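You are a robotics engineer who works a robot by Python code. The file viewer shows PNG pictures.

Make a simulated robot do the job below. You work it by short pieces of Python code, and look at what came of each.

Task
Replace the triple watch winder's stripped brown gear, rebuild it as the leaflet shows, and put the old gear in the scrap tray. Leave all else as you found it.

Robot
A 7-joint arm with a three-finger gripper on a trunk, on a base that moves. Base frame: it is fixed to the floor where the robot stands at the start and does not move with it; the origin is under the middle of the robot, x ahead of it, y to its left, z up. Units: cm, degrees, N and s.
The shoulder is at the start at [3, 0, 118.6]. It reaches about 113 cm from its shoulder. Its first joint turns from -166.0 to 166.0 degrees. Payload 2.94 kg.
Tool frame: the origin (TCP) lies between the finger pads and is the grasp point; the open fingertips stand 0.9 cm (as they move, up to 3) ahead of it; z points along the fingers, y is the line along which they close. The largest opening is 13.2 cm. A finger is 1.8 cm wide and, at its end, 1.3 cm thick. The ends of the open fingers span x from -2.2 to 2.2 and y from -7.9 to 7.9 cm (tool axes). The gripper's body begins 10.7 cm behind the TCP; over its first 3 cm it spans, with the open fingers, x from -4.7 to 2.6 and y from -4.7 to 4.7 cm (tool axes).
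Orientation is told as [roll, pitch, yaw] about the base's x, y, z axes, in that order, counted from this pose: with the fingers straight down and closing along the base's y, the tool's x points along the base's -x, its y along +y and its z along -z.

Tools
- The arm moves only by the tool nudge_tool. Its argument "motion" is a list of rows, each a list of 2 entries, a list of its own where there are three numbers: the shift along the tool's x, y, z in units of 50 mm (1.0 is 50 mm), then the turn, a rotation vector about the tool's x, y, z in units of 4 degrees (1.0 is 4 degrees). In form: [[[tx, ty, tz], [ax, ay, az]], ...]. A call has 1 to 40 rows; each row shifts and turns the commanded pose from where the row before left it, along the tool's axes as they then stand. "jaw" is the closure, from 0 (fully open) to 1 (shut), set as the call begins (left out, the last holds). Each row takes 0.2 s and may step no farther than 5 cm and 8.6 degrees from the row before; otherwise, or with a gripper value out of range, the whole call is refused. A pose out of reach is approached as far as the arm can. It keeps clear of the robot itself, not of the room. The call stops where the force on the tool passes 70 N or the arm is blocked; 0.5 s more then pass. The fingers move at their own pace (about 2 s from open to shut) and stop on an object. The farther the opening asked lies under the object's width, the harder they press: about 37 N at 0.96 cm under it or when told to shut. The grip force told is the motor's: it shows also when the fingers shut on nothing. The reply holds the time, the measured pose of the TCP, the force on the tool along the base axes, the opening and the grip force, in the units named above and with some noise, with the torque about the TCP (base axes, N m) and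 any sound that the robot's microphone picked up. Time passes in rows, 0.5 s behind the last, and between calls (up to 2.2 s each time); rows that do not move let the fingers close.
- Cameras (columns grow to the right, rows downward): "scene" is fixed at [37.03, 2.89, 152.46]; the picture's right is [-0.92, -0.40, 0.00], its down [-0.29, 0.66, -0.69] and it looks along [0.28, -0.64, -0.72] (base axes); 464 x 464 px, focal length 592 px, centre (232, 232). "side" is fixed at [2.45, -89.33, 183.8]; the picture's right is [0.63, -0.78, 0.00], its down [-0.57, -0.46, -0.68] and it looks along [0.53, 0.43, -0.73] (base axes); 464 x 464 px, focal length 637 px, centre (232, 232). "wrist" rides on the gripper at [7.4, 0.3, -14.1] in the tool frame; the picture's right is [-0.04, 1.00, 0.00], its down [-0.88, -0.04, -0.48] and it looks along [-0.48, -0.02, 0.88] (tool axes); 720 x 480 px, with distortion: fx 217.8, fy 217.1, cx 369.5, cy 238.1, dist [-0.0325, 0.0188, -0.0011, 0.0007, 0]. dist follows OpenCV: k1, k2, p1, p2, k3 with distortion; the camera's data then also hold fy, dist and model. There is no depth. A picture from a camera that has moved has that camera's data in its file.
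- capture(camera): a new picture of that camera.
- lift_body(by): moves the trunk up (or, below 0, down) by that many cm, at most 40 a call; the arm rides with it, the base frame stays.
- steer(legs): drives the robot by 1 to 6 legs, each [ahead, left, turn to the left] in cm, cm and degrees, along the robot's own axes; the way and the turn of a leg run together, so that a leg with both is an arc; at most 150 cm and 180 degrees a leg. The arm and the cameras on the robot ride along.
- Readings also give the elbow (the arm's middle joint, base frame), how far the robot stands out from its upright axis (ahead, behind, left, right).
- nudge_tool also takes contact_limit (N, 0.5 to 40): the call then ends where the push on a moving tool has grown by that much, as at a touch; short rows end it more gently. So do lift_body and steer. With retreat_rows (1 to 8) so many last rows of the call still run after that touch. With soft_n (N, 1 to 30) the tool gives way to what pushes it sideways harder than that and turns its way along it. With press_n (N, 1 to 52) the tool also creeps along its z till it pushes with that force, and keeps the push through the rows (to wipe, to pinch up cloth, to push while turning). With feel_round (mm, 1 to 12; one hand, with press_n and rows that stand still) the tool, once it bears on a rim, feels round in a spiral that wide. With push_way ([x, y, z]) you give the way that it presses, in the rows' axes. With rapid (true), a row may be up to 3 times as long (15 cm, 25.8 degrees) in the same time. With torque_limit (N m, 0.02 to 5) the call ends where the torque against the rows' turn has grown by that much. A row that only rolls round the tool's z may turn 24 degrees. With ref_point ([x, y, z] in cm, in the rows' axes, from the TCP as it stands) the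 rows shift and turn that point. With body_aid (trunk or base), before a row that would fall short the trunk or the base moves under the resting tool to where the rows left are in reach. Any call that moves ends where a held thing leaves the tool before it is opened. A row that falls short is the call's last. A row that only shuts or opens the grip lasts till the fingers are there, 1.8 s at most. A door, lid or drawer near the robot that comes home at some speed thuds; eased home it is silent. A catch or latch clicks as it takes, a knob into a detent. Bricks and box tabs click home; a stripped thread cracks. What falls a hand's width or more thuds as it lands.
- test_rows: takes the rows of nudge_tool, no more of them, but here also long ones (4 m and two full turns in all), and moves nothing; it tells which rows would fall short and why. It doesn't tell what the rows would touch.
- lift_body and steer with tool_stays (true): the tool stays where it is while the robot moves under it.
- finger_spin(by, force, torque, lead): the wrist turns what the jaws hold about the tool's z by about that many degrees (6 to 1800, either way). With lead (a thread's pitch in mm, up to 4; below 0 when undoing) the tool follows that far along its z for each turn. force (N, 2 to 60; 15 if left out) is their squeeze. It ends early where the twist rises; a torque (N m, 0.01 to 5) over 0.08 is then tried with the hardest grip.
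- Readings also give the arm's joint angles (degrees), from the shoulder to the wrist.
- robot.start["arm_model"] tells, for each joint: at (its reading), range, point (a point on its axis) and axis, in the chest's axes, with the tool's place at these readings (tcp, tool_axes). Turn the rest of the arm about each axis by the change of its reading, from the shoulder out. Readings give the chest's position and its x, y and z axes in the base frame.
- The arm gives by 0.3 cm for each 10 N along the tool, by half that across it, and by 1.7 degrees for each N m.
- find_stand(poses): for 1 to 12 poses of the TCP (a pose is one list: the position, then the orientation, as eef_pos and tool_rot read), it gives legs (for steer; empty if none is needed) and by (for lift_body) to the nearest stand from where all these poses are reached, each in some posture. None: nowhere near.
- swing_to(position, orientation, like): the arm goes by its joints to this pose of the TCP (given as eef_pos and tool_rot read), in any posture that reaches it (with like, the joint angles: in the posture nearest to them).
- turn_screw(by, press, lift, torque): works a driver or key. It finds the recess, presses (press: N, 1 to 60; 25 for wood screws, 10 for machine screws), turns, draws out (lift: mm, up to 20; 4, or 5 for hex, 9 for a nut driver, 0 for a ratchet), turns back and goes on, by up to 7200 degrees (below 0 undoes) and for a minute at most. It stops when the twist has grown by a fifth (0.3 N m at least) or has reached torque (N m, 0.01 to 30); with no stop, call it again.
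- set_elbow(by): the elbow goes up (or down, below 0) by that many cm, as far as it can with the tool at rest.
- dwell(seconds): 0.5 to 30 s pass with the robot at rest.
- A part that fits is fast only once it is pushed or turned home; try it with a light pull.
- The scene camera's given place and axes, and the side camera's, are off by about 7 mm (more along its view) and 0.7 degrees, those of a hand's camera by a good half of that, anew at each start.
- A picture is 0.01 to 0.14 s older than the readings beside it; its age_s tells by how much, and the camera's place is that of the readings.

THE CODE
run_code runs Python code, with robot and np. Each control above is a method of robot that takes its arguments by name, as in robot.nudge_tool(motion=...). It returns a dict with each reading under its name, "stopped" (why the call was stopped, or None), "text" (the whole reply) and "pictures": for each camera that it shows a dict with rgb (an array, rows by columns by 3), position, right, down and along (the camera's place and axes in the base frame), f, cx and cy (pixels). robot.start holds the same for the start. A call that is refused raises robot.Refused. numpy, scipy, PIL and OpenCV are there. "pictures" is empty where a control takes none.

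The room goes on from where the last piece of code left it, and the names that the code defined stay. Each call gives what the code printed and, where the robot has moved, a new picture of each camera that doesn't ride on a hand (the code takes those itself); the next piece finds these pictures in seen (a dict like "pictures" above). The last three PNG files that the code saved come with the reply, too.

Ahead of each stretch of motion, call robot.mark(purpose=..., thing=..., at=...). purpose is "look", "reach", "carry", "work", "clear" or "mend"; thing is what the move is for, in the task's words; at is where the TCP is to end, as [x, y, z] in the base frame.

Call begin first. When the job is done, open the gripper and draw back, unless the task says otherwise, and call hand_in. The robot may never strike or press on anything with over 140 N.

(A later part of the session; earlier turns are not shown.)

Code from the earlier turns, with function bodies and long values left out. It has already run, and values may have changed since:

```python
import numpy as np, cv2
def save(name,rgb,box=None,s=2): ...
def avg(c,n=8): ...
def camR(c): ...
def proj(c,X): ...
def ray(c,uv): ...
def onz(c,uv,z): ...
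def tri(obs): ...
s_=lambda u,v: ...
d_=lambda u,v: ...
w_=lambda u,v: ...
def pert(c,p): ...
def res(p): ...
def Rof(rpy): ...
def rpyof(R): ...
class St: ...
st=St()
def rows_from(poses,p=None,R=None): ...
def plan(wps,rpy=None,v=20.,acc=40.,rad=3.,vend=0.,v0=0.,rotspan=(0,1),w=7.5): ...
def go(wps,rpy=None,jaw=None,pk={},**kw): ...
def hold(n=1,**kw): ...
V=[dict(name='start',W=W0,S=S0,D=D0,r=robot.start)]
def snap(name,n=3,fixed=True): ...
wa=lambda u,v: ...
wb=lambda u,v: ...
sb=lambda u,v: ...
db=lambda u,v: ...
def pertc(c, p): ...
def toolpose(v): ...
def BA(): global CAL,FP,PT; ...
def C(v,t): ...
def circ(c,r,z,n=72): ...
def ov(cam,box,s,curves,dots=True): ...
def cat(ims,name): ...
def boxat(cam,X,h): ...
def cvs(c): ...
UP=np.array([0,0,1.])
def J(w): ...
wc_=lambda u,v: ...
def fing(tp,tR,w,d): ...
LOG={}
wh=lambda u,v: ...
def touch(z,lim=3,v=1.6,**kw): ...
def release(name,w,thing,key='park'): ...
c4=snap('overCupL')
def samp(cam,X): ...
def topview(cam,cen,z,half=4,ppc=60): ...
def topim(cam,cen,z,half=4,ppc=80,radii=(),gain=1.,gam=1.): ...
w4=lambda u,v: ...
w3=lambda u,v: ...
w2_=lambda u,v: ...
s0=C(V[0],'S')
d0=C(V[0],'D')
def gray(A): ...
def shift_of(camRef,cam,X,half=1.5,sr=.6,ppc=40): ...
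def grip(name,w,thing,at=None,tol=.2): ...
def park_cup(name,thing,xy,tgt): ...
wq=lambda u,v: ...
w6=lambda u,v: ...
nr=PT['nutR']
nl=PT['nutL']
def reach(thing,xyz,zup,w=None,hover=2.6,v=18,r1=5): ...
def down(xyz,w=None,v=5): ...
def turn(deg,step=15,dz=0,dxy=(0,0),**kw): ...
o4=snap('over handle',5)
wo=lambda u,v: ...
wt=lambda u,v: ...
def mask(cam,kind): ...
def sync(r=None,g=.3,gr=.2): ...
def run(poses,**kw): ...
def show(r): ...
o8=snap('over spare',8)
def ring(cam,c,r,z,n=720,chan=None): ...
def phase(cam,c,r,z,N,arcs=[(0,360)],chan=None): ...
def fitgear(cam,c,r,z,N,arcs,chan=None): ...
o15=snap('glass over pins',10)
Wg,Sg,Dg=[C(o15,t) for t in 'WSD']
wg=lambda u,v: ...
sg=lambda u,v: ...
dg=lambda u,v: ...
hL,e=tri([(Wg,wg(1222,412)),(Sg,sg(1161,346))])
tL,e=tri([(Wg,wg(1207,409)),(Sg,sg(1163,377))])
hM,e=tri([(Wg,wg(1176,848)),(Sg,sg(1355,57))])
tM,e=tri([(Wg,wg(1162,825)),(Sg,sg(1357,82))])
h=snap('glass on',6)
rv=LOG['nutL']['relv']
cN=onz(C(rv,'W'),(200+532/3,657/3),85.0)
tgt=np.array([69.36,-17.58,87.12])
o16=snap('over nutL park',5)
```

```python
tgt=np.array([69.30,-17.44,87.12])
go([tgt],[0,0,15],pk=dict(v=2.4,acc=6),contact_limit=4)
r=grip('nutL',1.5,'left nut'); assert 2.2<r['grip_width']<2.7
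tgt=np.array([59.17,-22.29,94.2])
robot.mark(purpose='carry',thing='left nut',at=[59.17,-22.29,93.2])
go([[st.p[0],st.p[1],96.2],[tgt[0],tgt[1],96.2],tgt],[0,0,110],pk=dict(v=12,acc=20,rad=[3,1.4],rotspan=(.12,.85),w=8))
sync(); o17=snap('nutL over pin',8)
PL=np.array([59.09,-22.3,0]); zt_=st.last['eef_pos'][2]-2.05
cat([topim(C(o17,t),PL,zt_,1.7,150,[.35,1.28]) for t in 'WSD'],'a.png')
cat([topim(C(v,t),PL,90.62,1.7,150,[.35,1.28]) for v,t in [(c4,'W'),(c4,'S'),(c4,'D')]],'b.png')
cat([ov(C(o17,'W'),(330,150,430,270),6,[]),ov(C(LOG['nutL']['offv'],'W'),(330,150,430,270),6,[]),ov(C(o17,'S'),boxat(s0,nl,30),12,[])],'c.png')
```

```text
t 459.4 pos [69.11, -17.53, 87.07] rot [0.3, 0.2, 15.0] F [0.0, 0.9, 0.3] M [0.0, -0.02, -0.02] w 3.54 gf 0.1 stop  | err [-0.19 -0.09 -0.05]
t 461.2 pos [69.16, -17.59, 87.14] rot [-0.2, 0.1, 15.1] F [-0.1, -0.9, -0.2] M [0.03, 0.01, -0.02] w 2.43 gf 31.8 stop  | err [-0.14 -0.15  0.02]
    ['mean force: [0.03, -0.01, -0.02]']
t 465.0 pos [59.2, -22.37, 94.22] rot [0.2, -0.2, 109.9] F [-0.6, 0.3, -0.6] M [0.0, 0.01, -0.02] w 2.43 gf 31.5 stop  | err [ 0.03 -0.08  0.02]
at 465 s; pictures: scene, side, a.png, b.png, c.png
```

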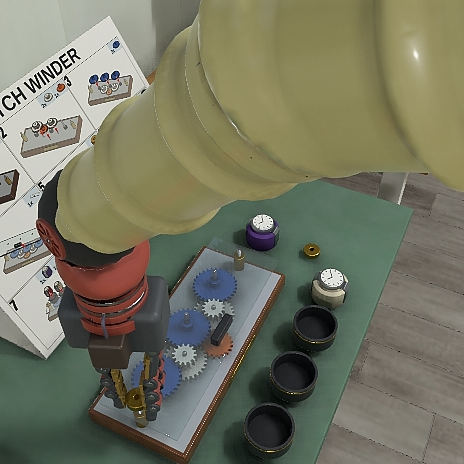

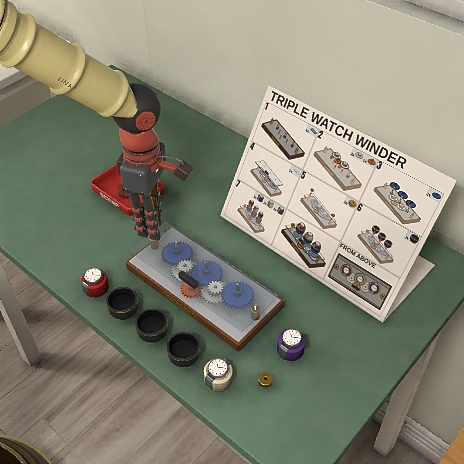

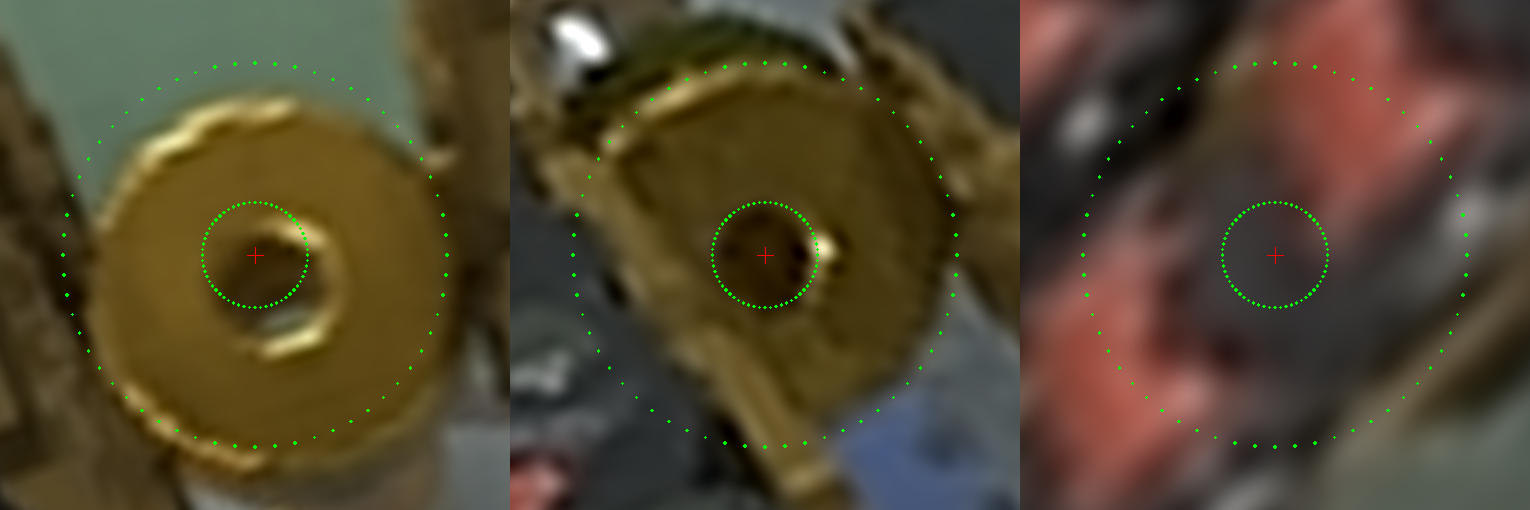

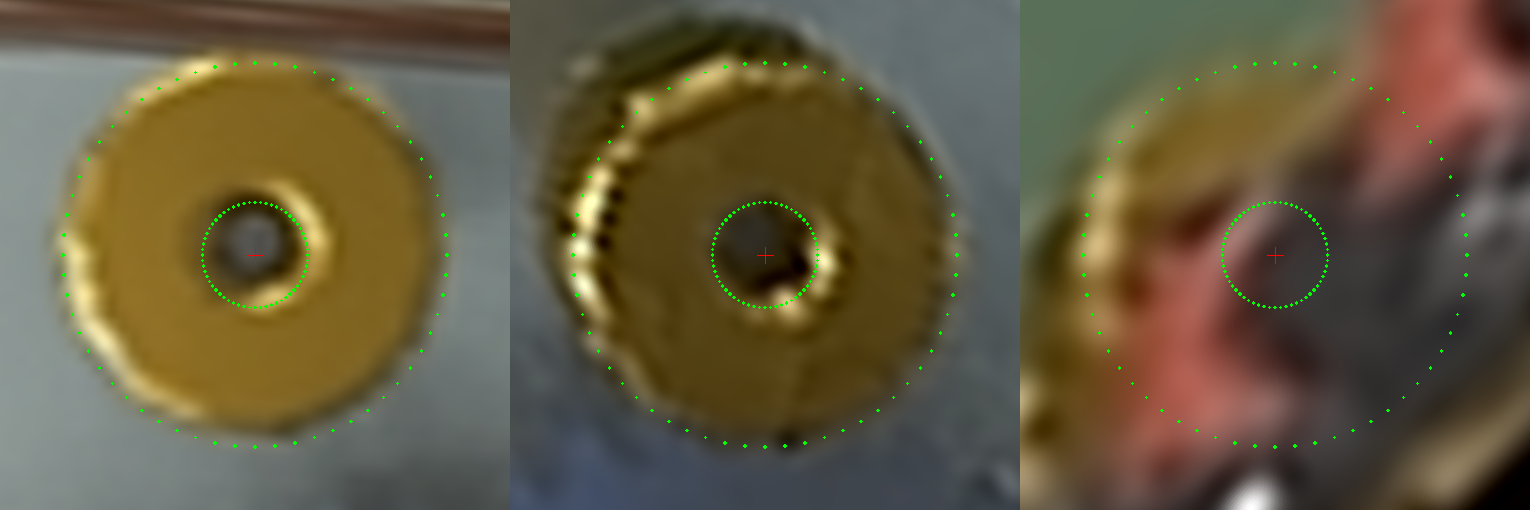

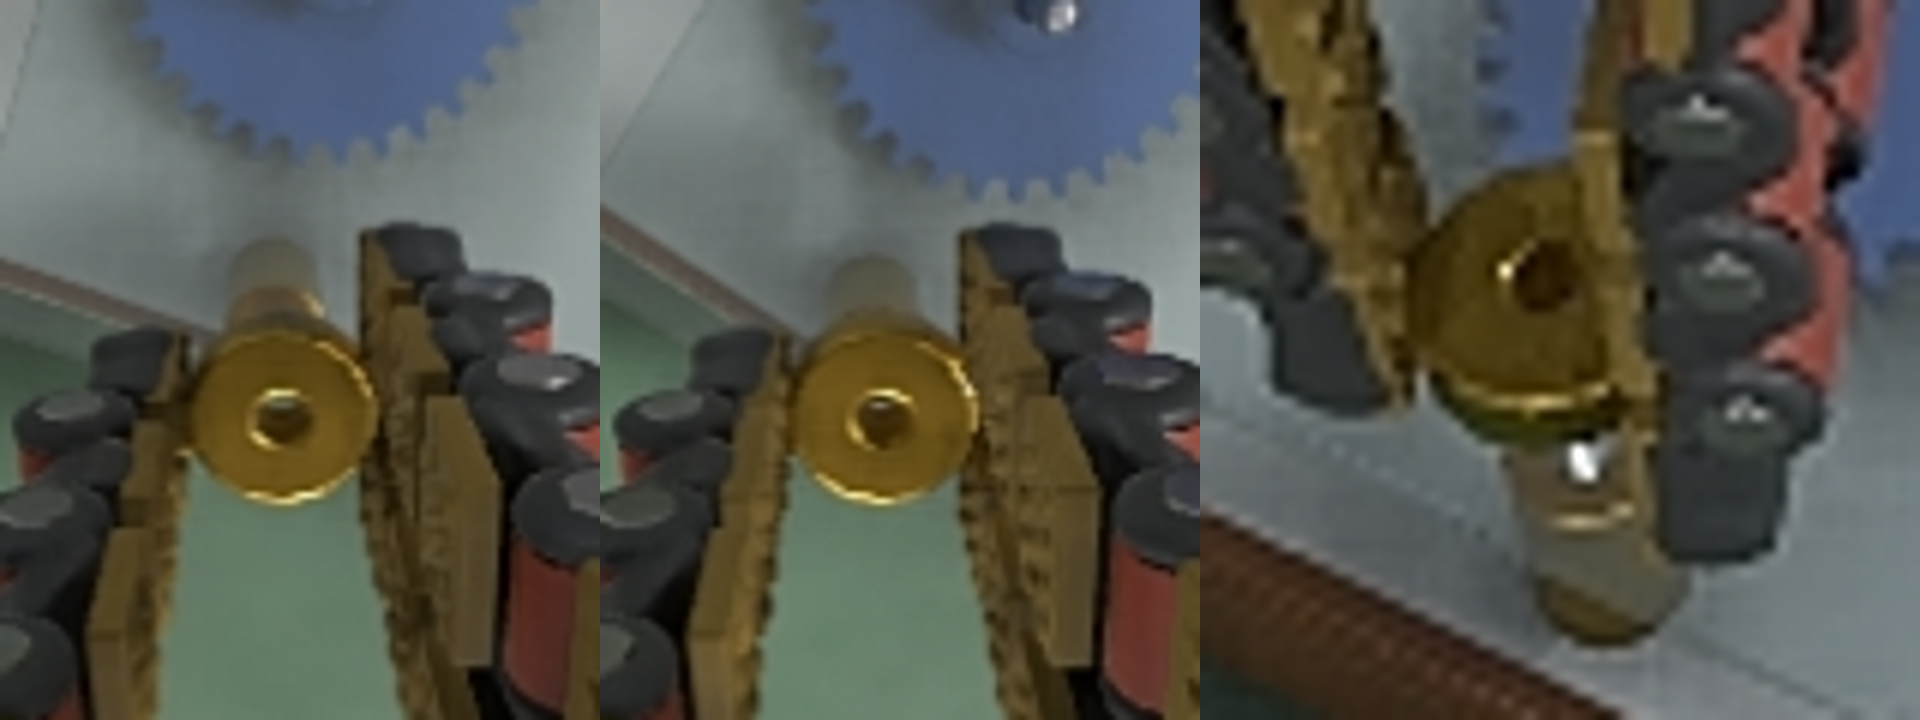

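```python
r=go([[59.2,-22.3,94.0],[59.2,-22.3,92.7]],pk=dict(v=.8,acc=10,rad=.05,vend=.6),contact_limit=4)
h=snap('nutL on pin',6)
cat([ov(C(h,'W'),(330,150,430,270),6,[]),ov(C(h,'S'),boxat(s0,nl,30),12,[])],'a.png')
```

```text
t 467.4 pos [59.32, -22.37, 93.12] rot [0.1, -0.1, 109.9] F [0.7, 1.0, -1.1] M [-0.04, -0.01, -0.02] w 2.43 gf 31.4 stop stopped in row 9: the force on the tool changed by as much as was aske | err [ 0.12 -0.07 -0.  ]
at 467 s; pictures: scene, side, a.png
```

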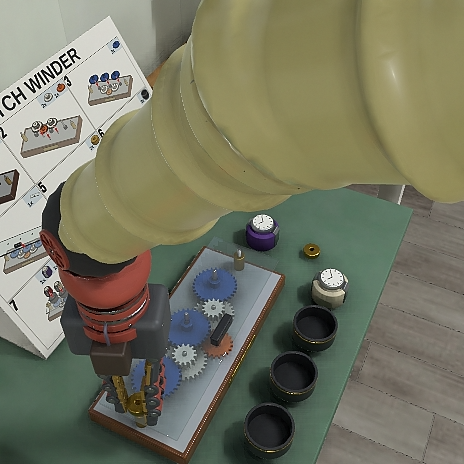

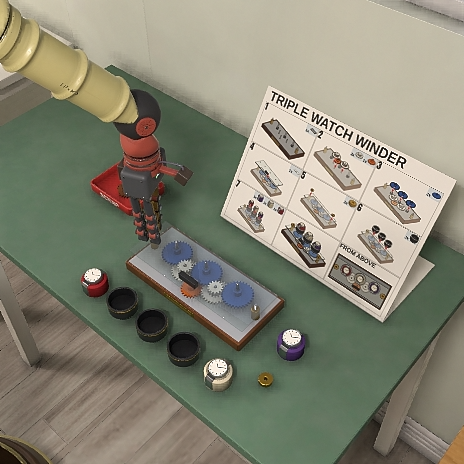

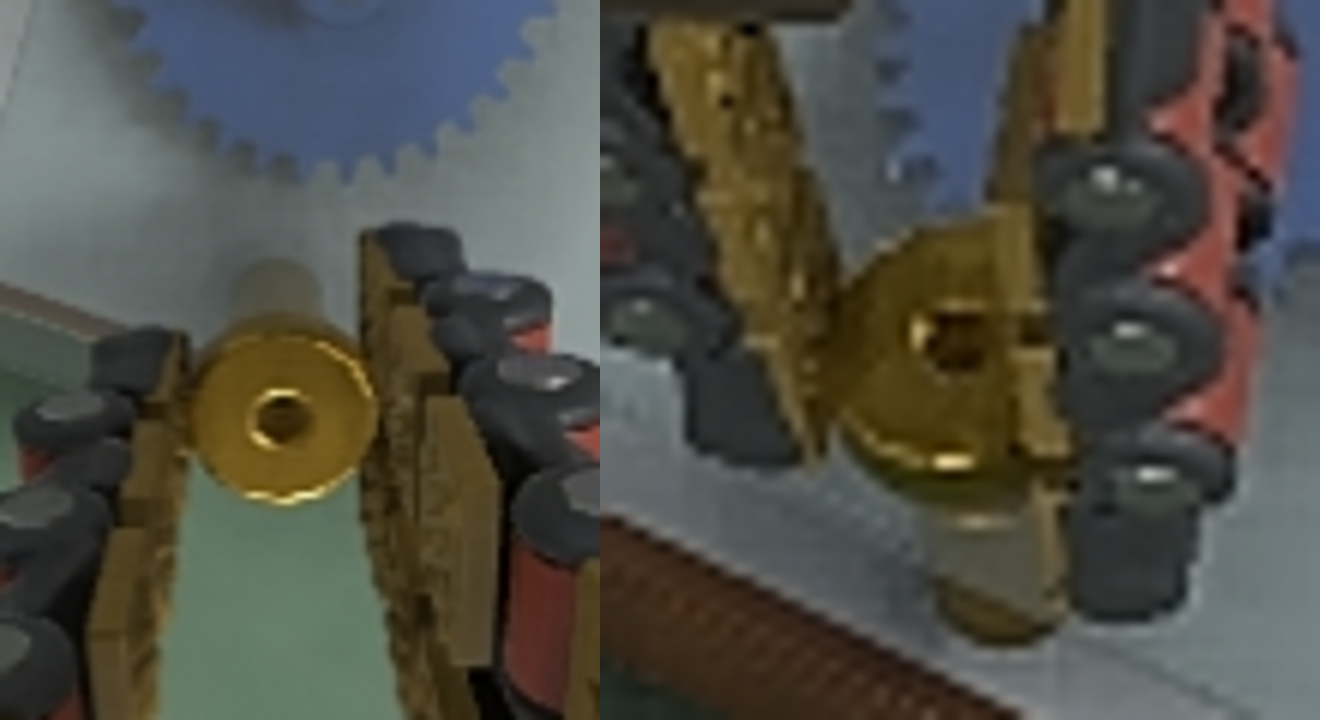

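```python
def spin(by,**kw):
    r=robot.finger_spin(by=by,**kw); st.last=r
    st.p=np.array(r['eef_pos'],float); st.R=Rof(r['tool_rot']); show(r); print('J7',r['joint angles'][-1]); return r
robot.mark(purpose='work',thing='left nut',at=[59.2,-22.3,92.65])
r=spin(1800,force=15,lead=1.1,torque=0.15)
h=snap('nutL spun',6)
bx=boxat(s0,nl,30)
cat([ov(C(h,'W'),(330,150,430,270),6,[]),ov(C(h,'S'),bx,12,[circ(PL,1.28,90.62)]),ov(C(V[0],'S'),bx,12,[circ(PL,1.28,90.62)])],'a.png')
```

```text
t 527.4 pos [59.2, -22.35, 92.79] rot [-0.2, 0.5, -170.8] F [-0.5, 0.3, 1.3] M [-0.02, 0.02, -0.01] w 3.67 gf 0.1 stop  | err [0. 0. 0.]
    ['mean force: [0.01, 0.06, -0.11]', 'fingers rolled: 1180.0', 'strokes: 7']
J7 148.0
at 527 s; pictures: scene, side
```

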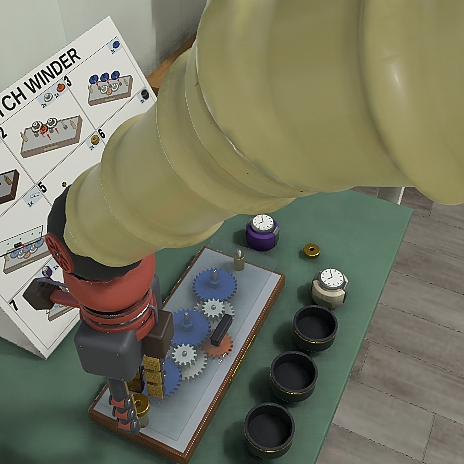

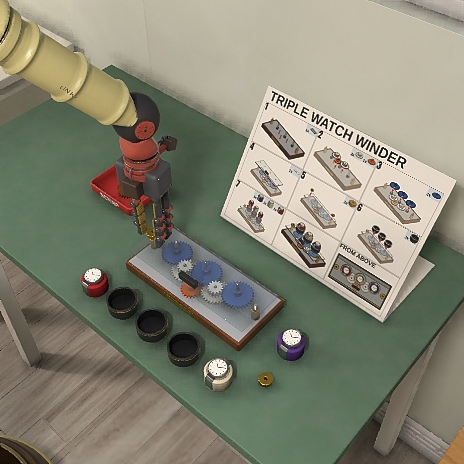

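View /workdir/runs/start0/a.png

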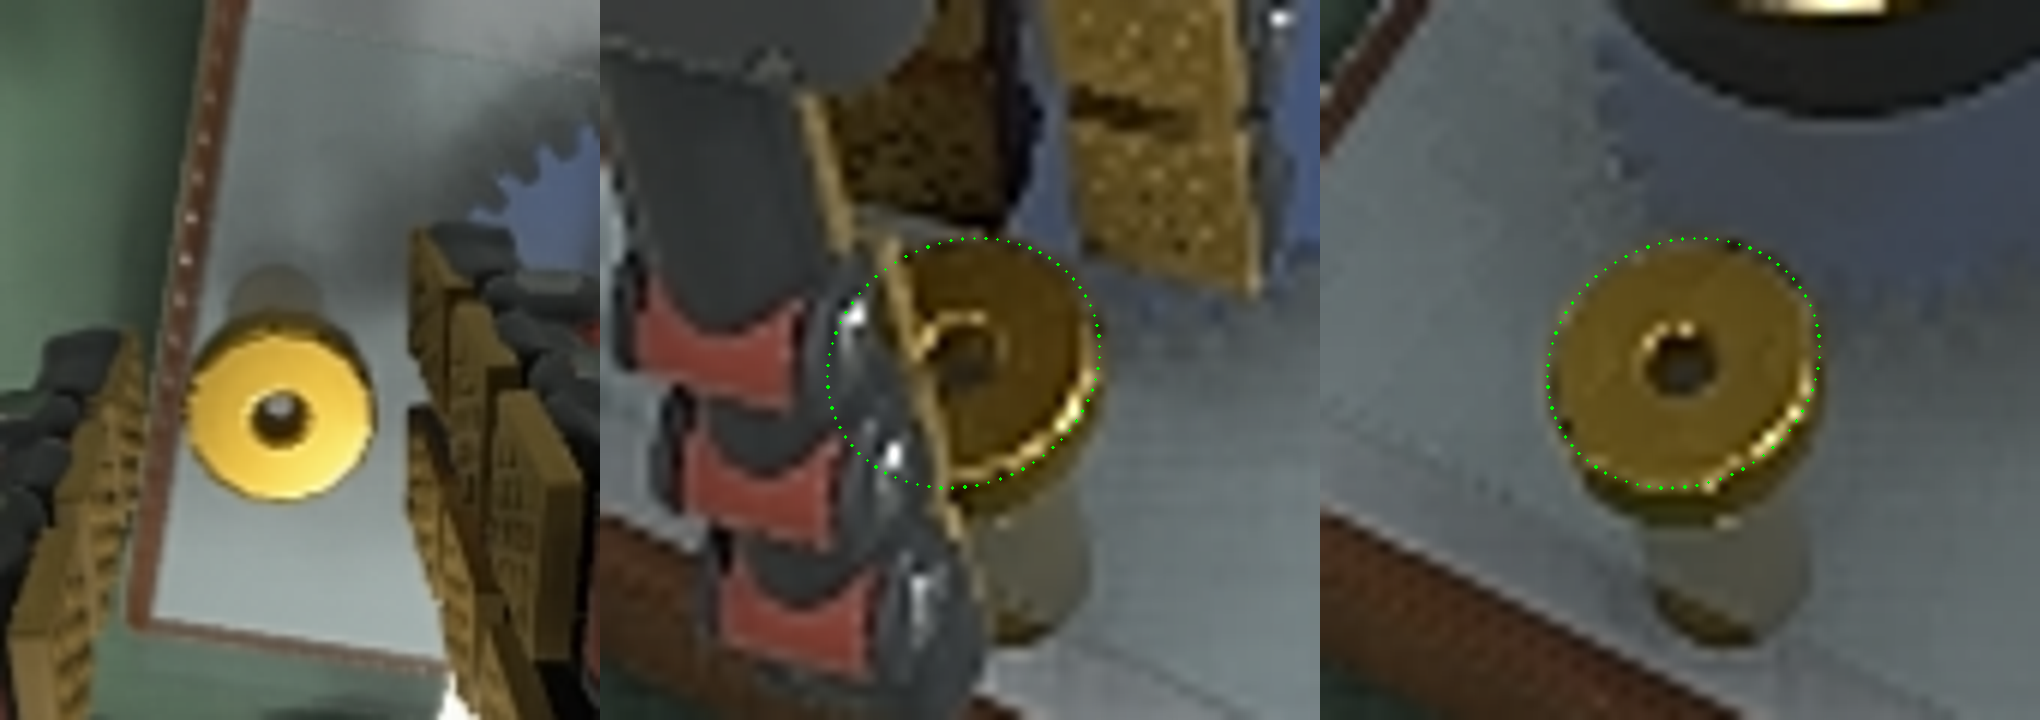

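```python
r=spin(900,force=15,lead=1.1,torque=0.15)
h=snap('nutL spun2',6)
cat([ov(C(h,'W'),(330,150,430,270),5,[]),ov(C(h,'S'),bx,10,[circ(PL,1.28,90.62)]),ov(C(V[0],'S'),bx,10,[circ(PL,1.28,90.62)])],'a.png')
```

```text
t 559.5 pos [59.07, -22.52, 92.65] rot [0.6, 0.4, -33.6] F [0.3, -0.6, 0.7] M [-0.07, 0.06, -0.03] w 3.56 gf 0.2 stop the twist at the wrist rose to the torque asked for | err [0. 0. 0.]
    ['mean force: [0.13, 0.68, 0.45]', 'fingers rolled: 260.0', 'strokes: 4', 'stopped: the twist at the wrist rose to the torque asked for']
J7 10.5
at 560 s; pictures: scene, side, a.png
```

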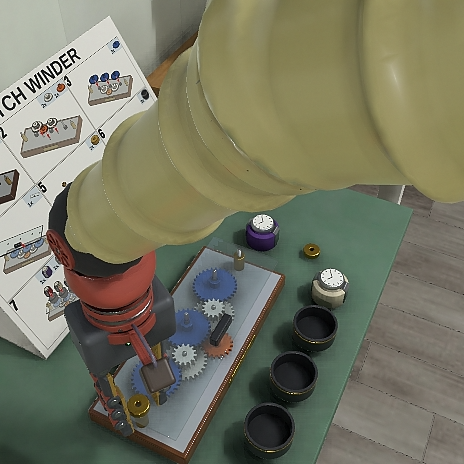

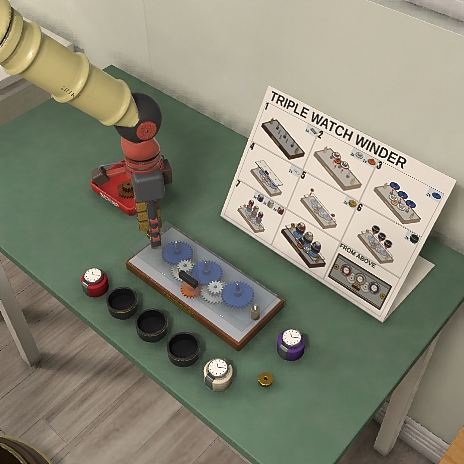

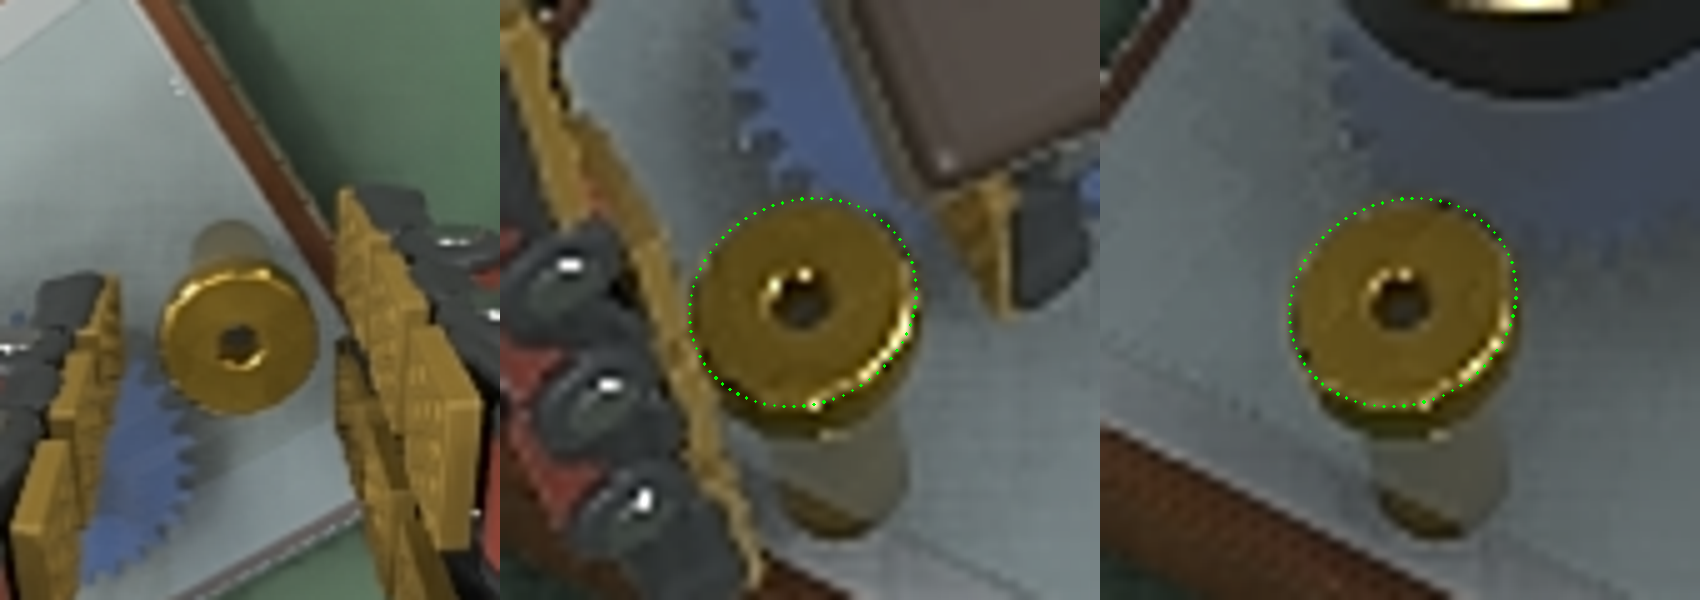

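```python
rv=LOG['nutR']['relv']; print(onz(C(rv,'W'),(300+386/5,120+496/5),85.05))
tgt=np.array([49.35,-58.02,87.15])
robot.mark(purpose='reach',thing='right nut',at=list(tgt))
go([[st.p[0],st.p[1],96.4],[tgt[0],tgt[1],95.8],tgt+UP*2.4],[0,0,0],pk=dict(v=18,acc=22,rad=[1.8,3.5],rotspan=(.08,.85),w=8))
sync(); o18=snap('over nutR park',4)
cat([topim(C(o18,t),tgt,85.05,2,130,[1.3]) for t in 'WSD'],'a.png')
```

```text
[ 49.16 -57.88  85.05]
t 563.5 pos [49.53, -58.09, 89.48] rot [0.0, -0.3, 0.3] F [0.4, -0.4, 0.2] M [-0.01, -0.01, 0.01] w 3.56 gf 0.0 stop  | err [ 0.18 -0.07 -0.07]
at 563 s; pictures: scene, side, a.png
```

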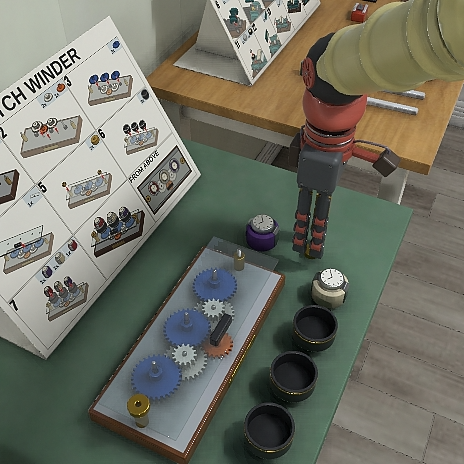

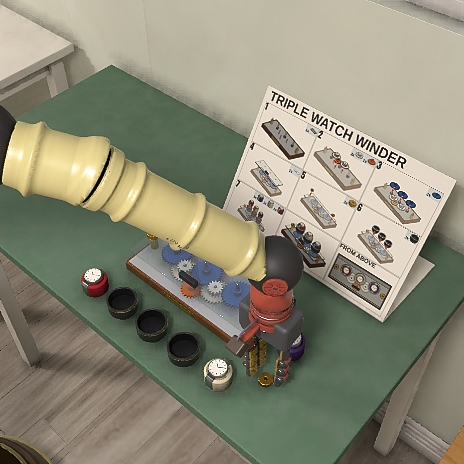

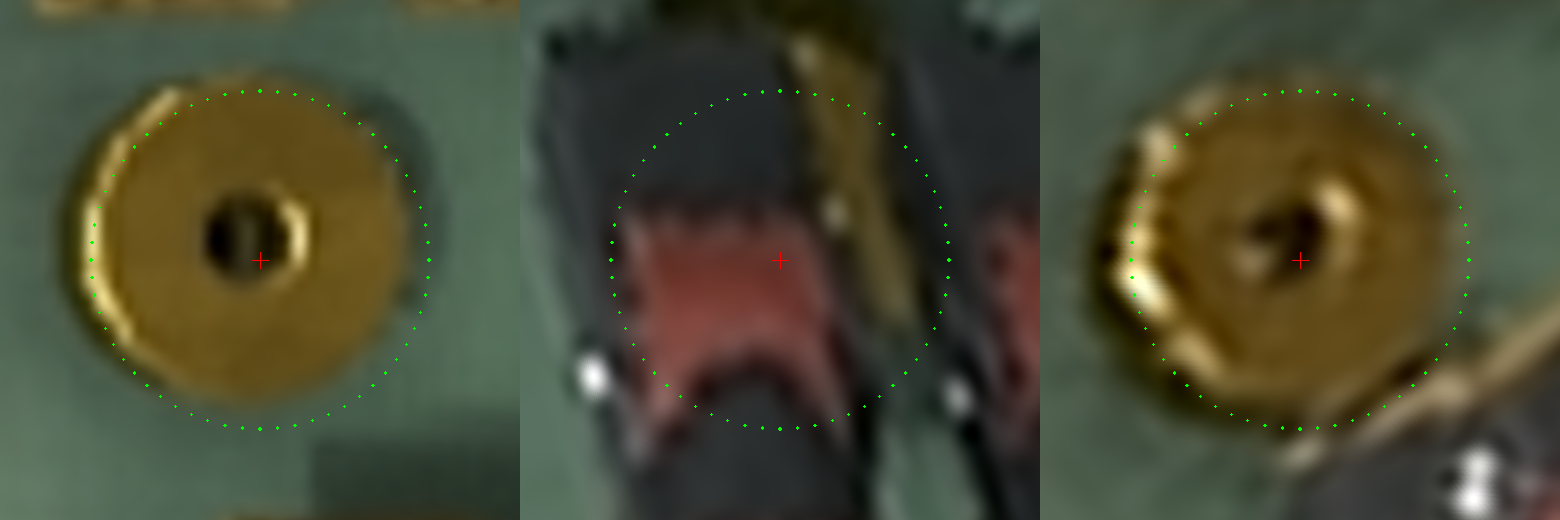

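```python
tgt=np.array([49.32,-57.93,87.17])
go([tgt],[0,0,0],pk=dict(v=2.4,acc=6),contact_limit=4)
r=grip('nutR',1.5,'right nut'); assert 2.2<r['grip_width']<2.7
tgt=np.array([58.05,-49.15,94.2])
robot.mark(purpose='carry',thing='right nut',at=[58.05,-49.15,93.15])
go([[st.p[0],st.p[1],96.4],[tgt[0],tgt[1],96.4],tgt],[0,0,103],pk=dict(v=12,acc=20,rad=[2.5,1.4],rotspan=(.16,.88),w=8))
sync(); o19=snap('nutR over pin',8)
PR=np.array([57.9,-49.07,0]); zt_=st.last['eef_pos'][2]-2.05
cat([topim(C(o19,t),PR,zt_,1.7,150,[.35,1.28]) for t in 'WS']+[topim(C(o18,'S'),PR,88.85,1.7,150,[.3,.75])],'a.png')
cat([ov(C(o19,'W'),(330,150,430,270),5,[]),ov(C(LOG['nutR']['offv'],'W'),(330,150,430,270),5,[]),ov(C(o19,'S'),boxat(s0,nr,30),10,[])],'c.png')
```

```text
t 565.3 pos [49.52, -57.88, 87.24] rot [0.0, -0.3, 0.3] F [0.5, 0.3, 0.1] M [0.01, 0.0, 0.01] w 3.56 gf 0.0 stop  | err [0.2  0.05 0.07]
t 566.2 pos [49.51, -57.98, 87.24] rot [0.1, -0.3, 0.3] F [-0.9, -0.1, -0.7] M [0.0, -0.01, 0.0] w 2.44 gf 31.8 stop  | err [ 0.19 -0.05  0.07]
    ['mean force: [0.06, -0.13, -0.17]']
t 570.7 pos [57.93, -48.8, 94.28] rot [-0.2, 0.1, 102.9] F [-0.7, 1.0, 0.6] M [-0.01, -0.04, 0.01] w 2.44 gf 31.4 stop  | err [-0.12  0.35  0.08]
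at 571 s; pictures: scene, side, a.png, c.png
```

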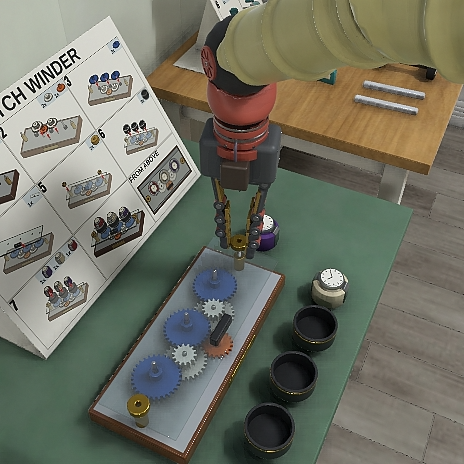

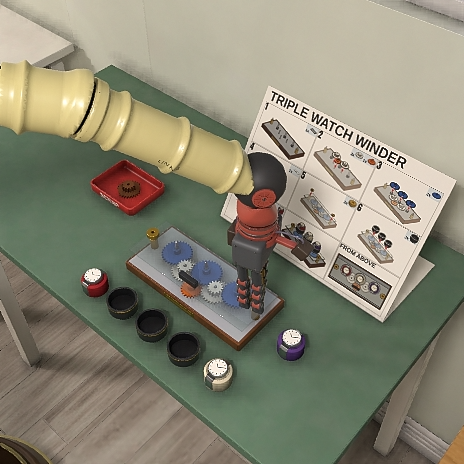

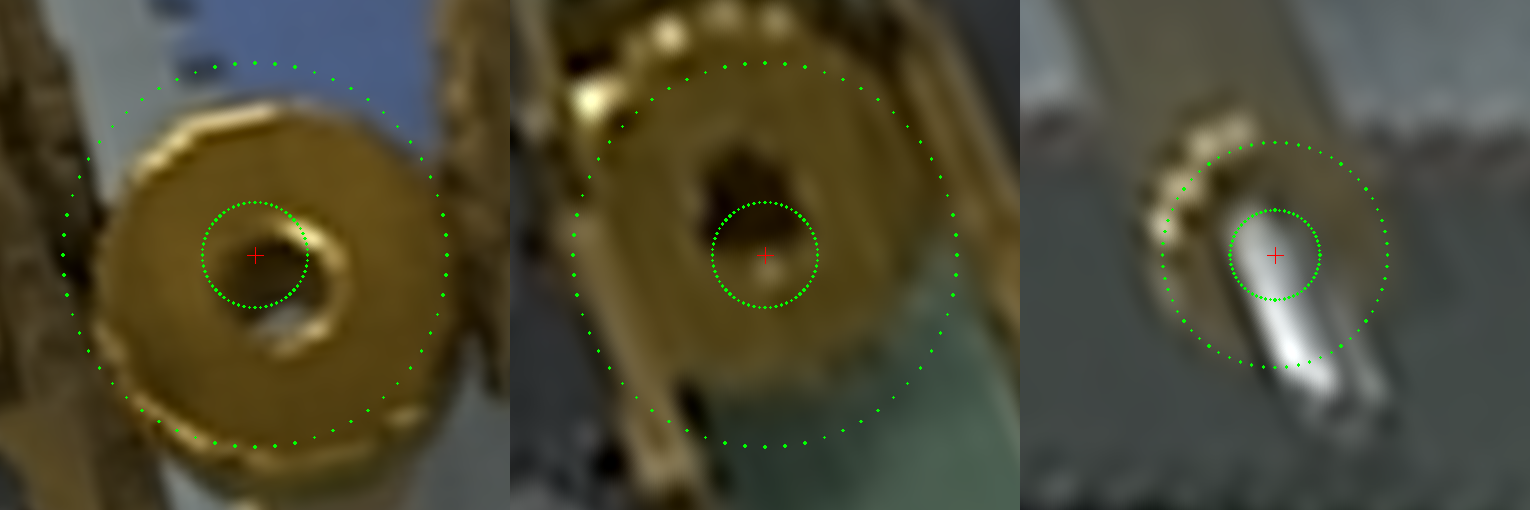

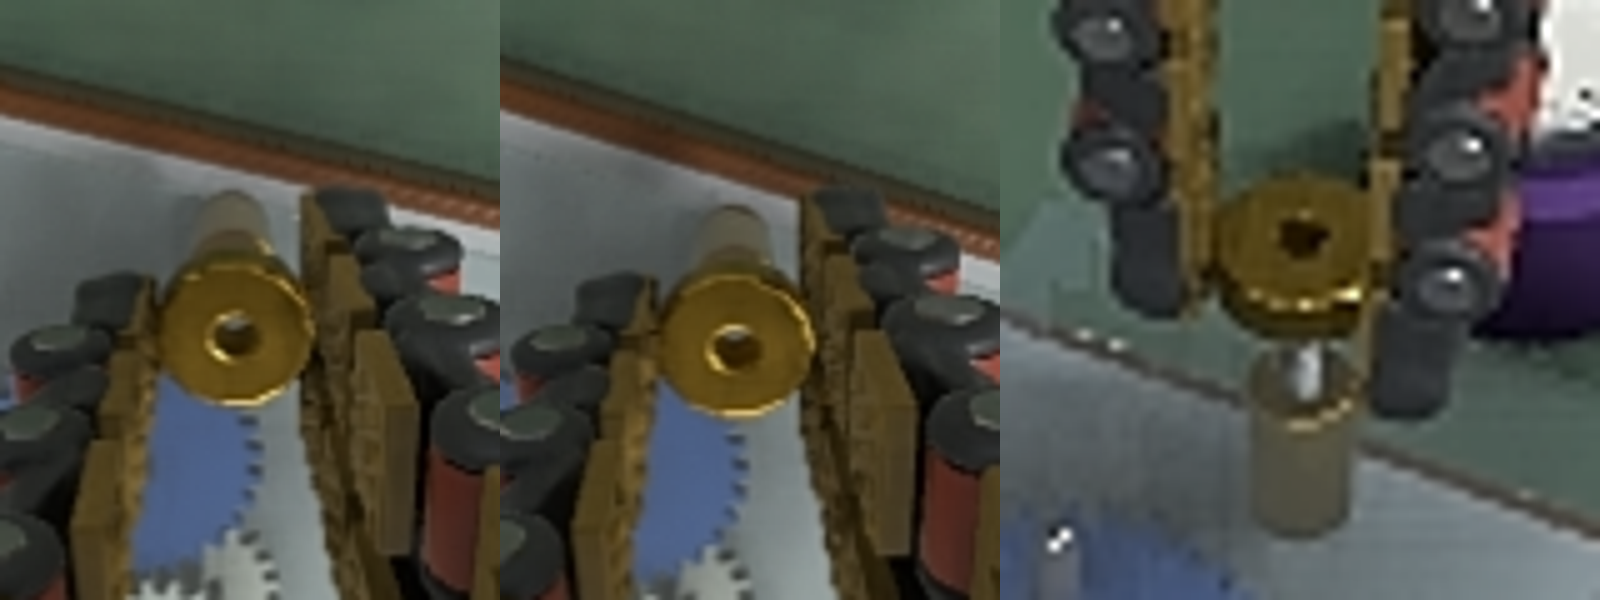

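```python
q=st.p+np.array([.05,-.13,0])
r=go([[q[0],q[1],94.1],[q[0],q[1],92.75]],pk=dict(v=.7,acc=10,rad=.05,vend=.6),contact_limit=4)
h=snap('nutR on pin',6)
cat([ov(C(h,'W'),(330,150,430,270),6,[]),ov(C(h,'S'),boxat(s0,nr,30),12,[circ(PR,1.28,91.1)])],'a.png')
```

```text
t 572.7 pos [58.25, -49.33, 93.66] rot [-0.2, 0.1, 102.9] F [-0.2, -0.6, 0.3] M [-0.03, 0.01, -0.01] w 2.44 gf 31.3 stop stopped in row 8: the force on the tool changed by as much as was aske | err [ 0.19 -0.15  0.  ]
at 573 s; pictures: scene, side, a.png
```

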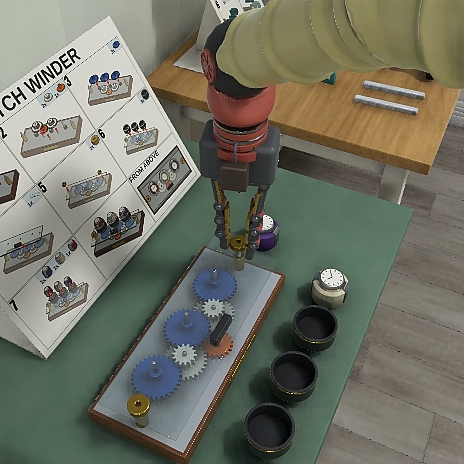

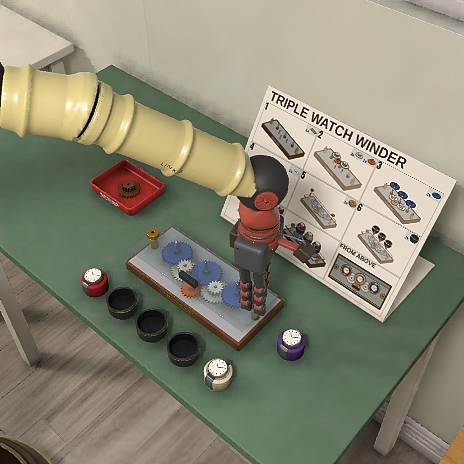

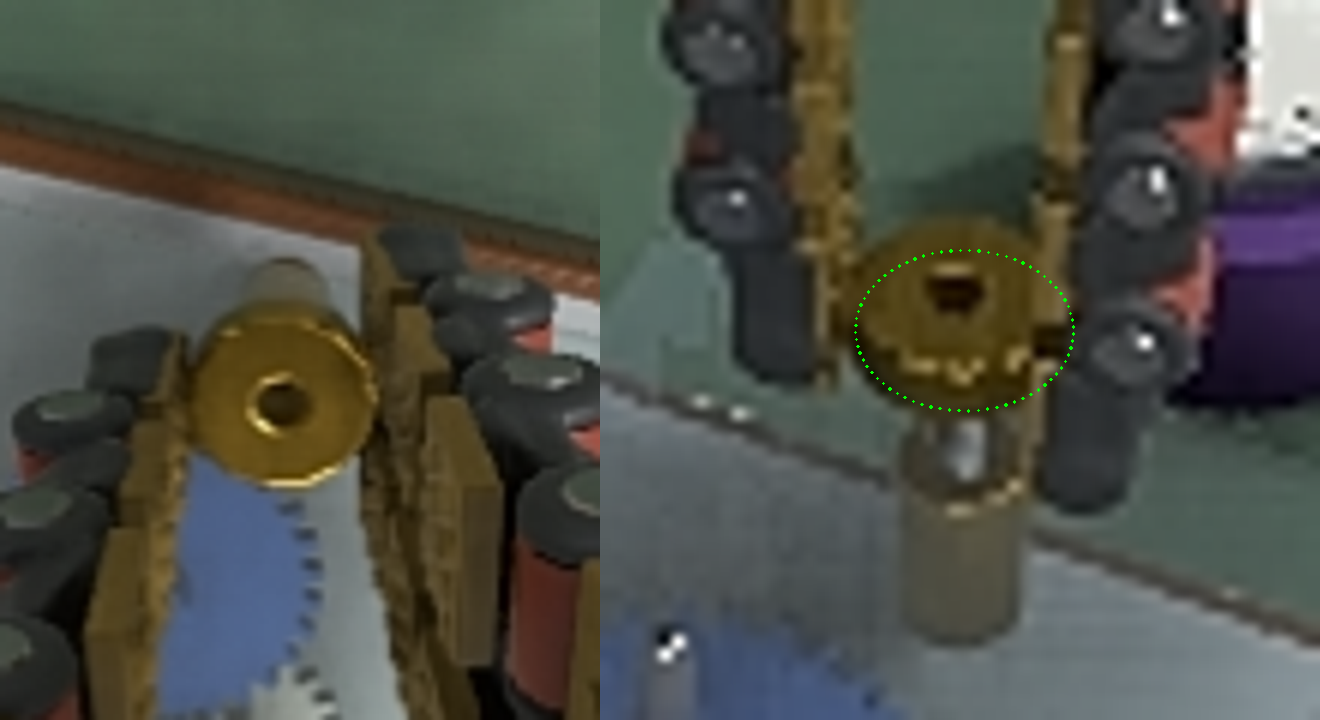

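```python
robot.mark(purpose='mend',thing='right nut',at=[58.06,-49.05,93.25])
r=go([[58.06,-49.15,93.8],[58.06,-49.06,93.8]],pk=dict(v=.5,acc=5,rad=.05))
print(st.p)
r=hold(3,press_n=6,feel_round=4)
h=snap('nutR on pin2',6)
cat([ov(C(h,'W'),(330,150,430,270),6,[]),ov(C(h,'S'),boxat(s0,nr,30),12,[circ(PR,1.28,91.1)])],'a.png')
```

```text
t 573.6 pos [58.07, -49.2, 93.85] rot [-0.2, 0.1, 102.9] F [-1.3, 0.0, -0.7] M [0.0, -0.02, -0.02] w 2.44 gf 31.7 stop  | err [ 0.01 -0.14  0.05]
[ 58.06 -49.06  93.8 ]
t 580.5 pos [57.92, -48.99, 93.23] rot [-0.6, 0.1, 102.9] F [3.4, 0.1, -2.4] M [-0.04, -0.05, 0.0] w 2.44 gf 30.6 stop stopped in row 3: it sank and bears again, or is held from two sides;  | err [0. 0. 0.]
    ['mean force: [-0.07, 0.55, 4.8]', 'the tool went since the first touch: [-0.28, 0.06, -0.44]', 'stopped in row 3: it sank and bears again, or is held from two sides; the commanded pose is now the measured one']
at 580 s; pictures: scene, side, a.png
```

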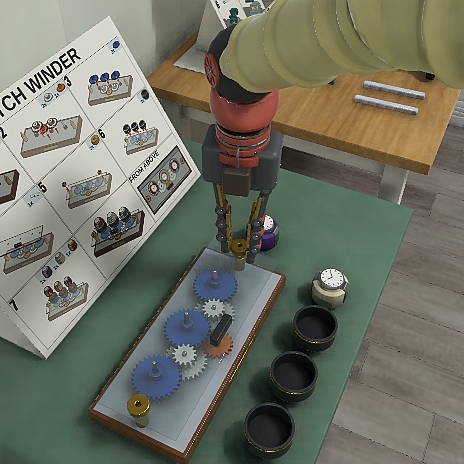

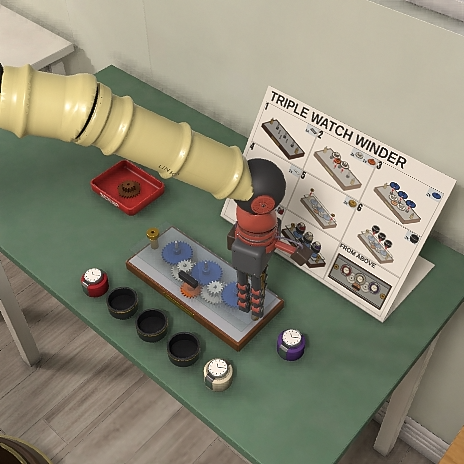

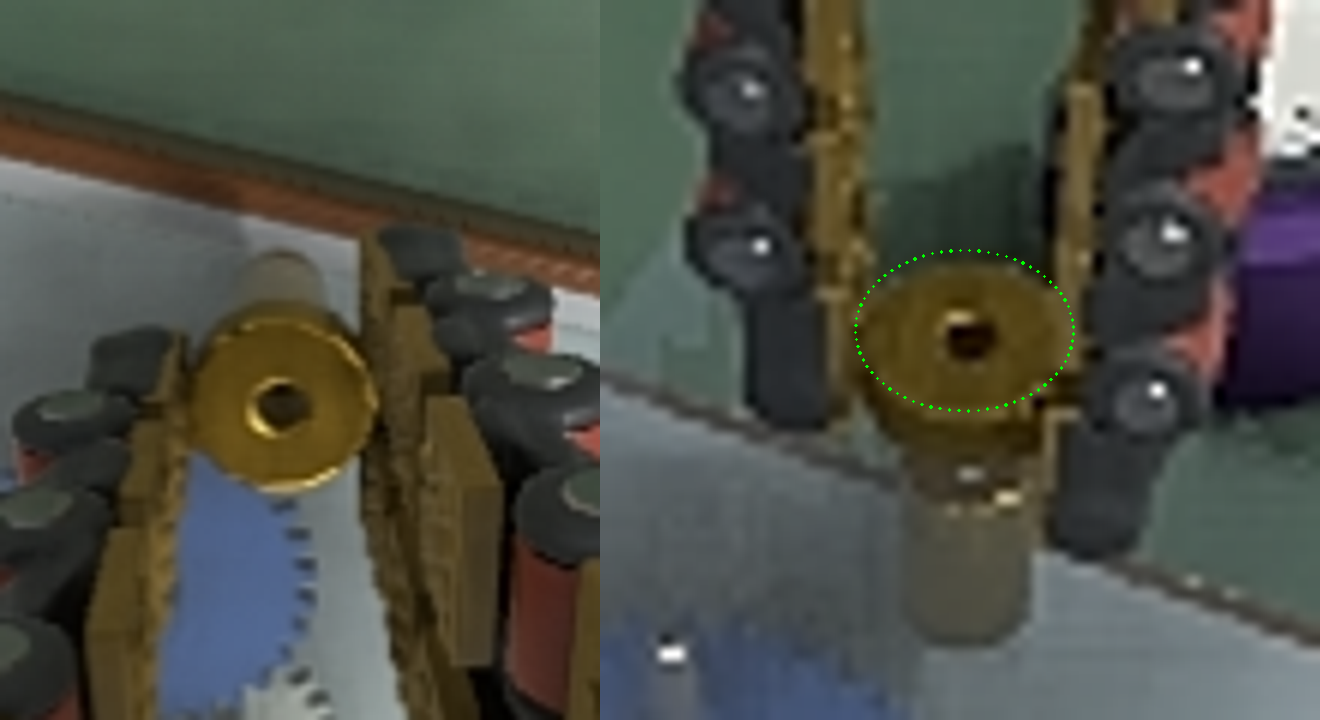

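```python
robot.mark(purpose='work',thing='right nut',at=[58.0,-49.1,92.7])
r=spin(1800,force=15,lead=1.1,torque=0.15)
h=snap('nutR spun',6); bx=boxat(s0,nr,30)
cat([ov(C(h,'W'),(330,150,430,270),5,[]),ov(C(h,'S'),bx,10,[circ(PR,1.28,90.62)]),ov(C(h,'D'),boxat(d0,nr,20),15,[circ(PR,1.28,90.62)])],'a.png')
```

```text
t 640.7 pos [57.84, -49.01, 92.91] rot [0.8, 0.7, 171.8] F [0.2, -0.6, 0.4] M [0.0, 0.01, -0.02] w 3.71 gf 0.0 stop  | err [0. 0. 0.]
    ['mean force: [0.94, -0.45, -1.34]', 'fingers rolled: 1190.0', 'strokes: 7']
J7 146.6
at 641 s; pictures: scene, side, a.png
```

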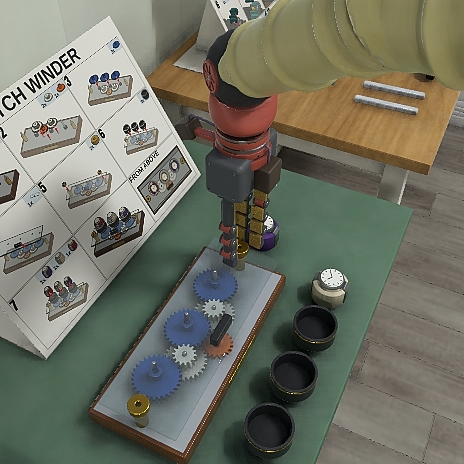

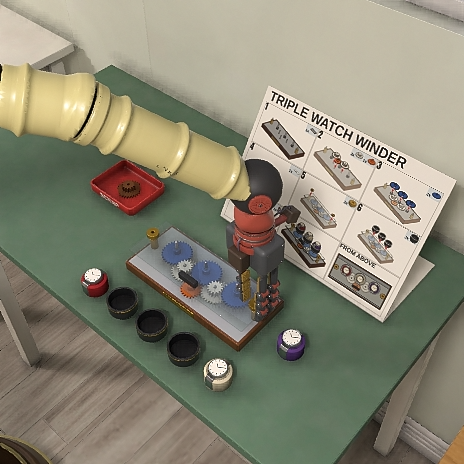

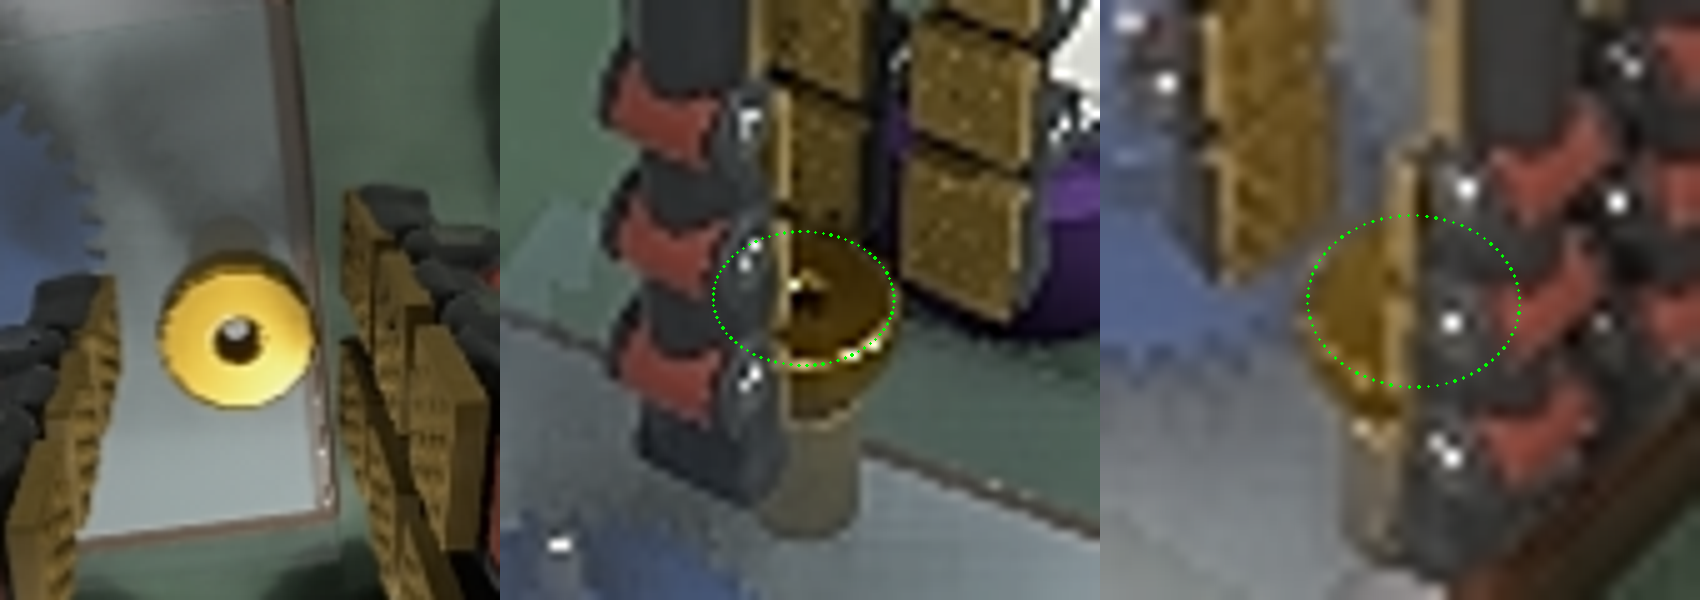

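```python
r=spin(900,force=15,lead=1.1,torque=0.15)
h=snap('nutR spun2',6)
cat([ov(C(h,'W'),(330,150,430,270),5,[]),ov(C(h,'S'),bx,10,[circ(PR,1.28,90.62)]),ov(C(LOG['cupR']['relv'],'S'),bx,10,[circ(PR,1.28,90.62)])],'a.png')
for k in ['plateFL','plateBL','plateBR','plateFR']:
    print(k,shift_of(C(o8,'S'),C(h,'S'),PT[k],half=1),shift_of(C(o8,'D'),C(h,'D'),PT[k],half=1))
```

```text
t 673.7 pos [57.85, -49.11, 92.66] rot [-0.3, -1.0, -34.2] F [1.1, 0.3, 0.0] M [0.01, -0.01, -0.01] w 3.69 gf 0.0 stop the twist at the wrist rose to the torque asked for | err [0. 0. 0.]
    ['mean force: [0.12, 0.24, 0.34]', 'fingers rolled: 259.0', 'strokes: 4', 'stopped: the twist at the wrist rose to the torque asked for']
J7 -7.6
plateFL (array([0.01, 0.  ], dtype=float32), 0.9715335965156555) (array([0.03, 0.01], dtype=float32), 0.9738608002662659)
plateBL (array([ 0.  , -0.01], dtype=float32), 0.9608574509620667) (array([-0.  , -0.03], dtype=float32), 0.9708625078201294)
plateBR (array([-0.08,  0.01], dtype=float32), 0.771710216999054) (array([-0.07, -0.01], dtype=float32), 0.9697404503822327)
plateFR (array([-0.07,  0.04], dtype=float32), 0.9563544988632202) (array([-0.07,  0.05], dtype=float32), 0.9921548366546631)
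at 674 s; pictures: scene, side, a.png
```

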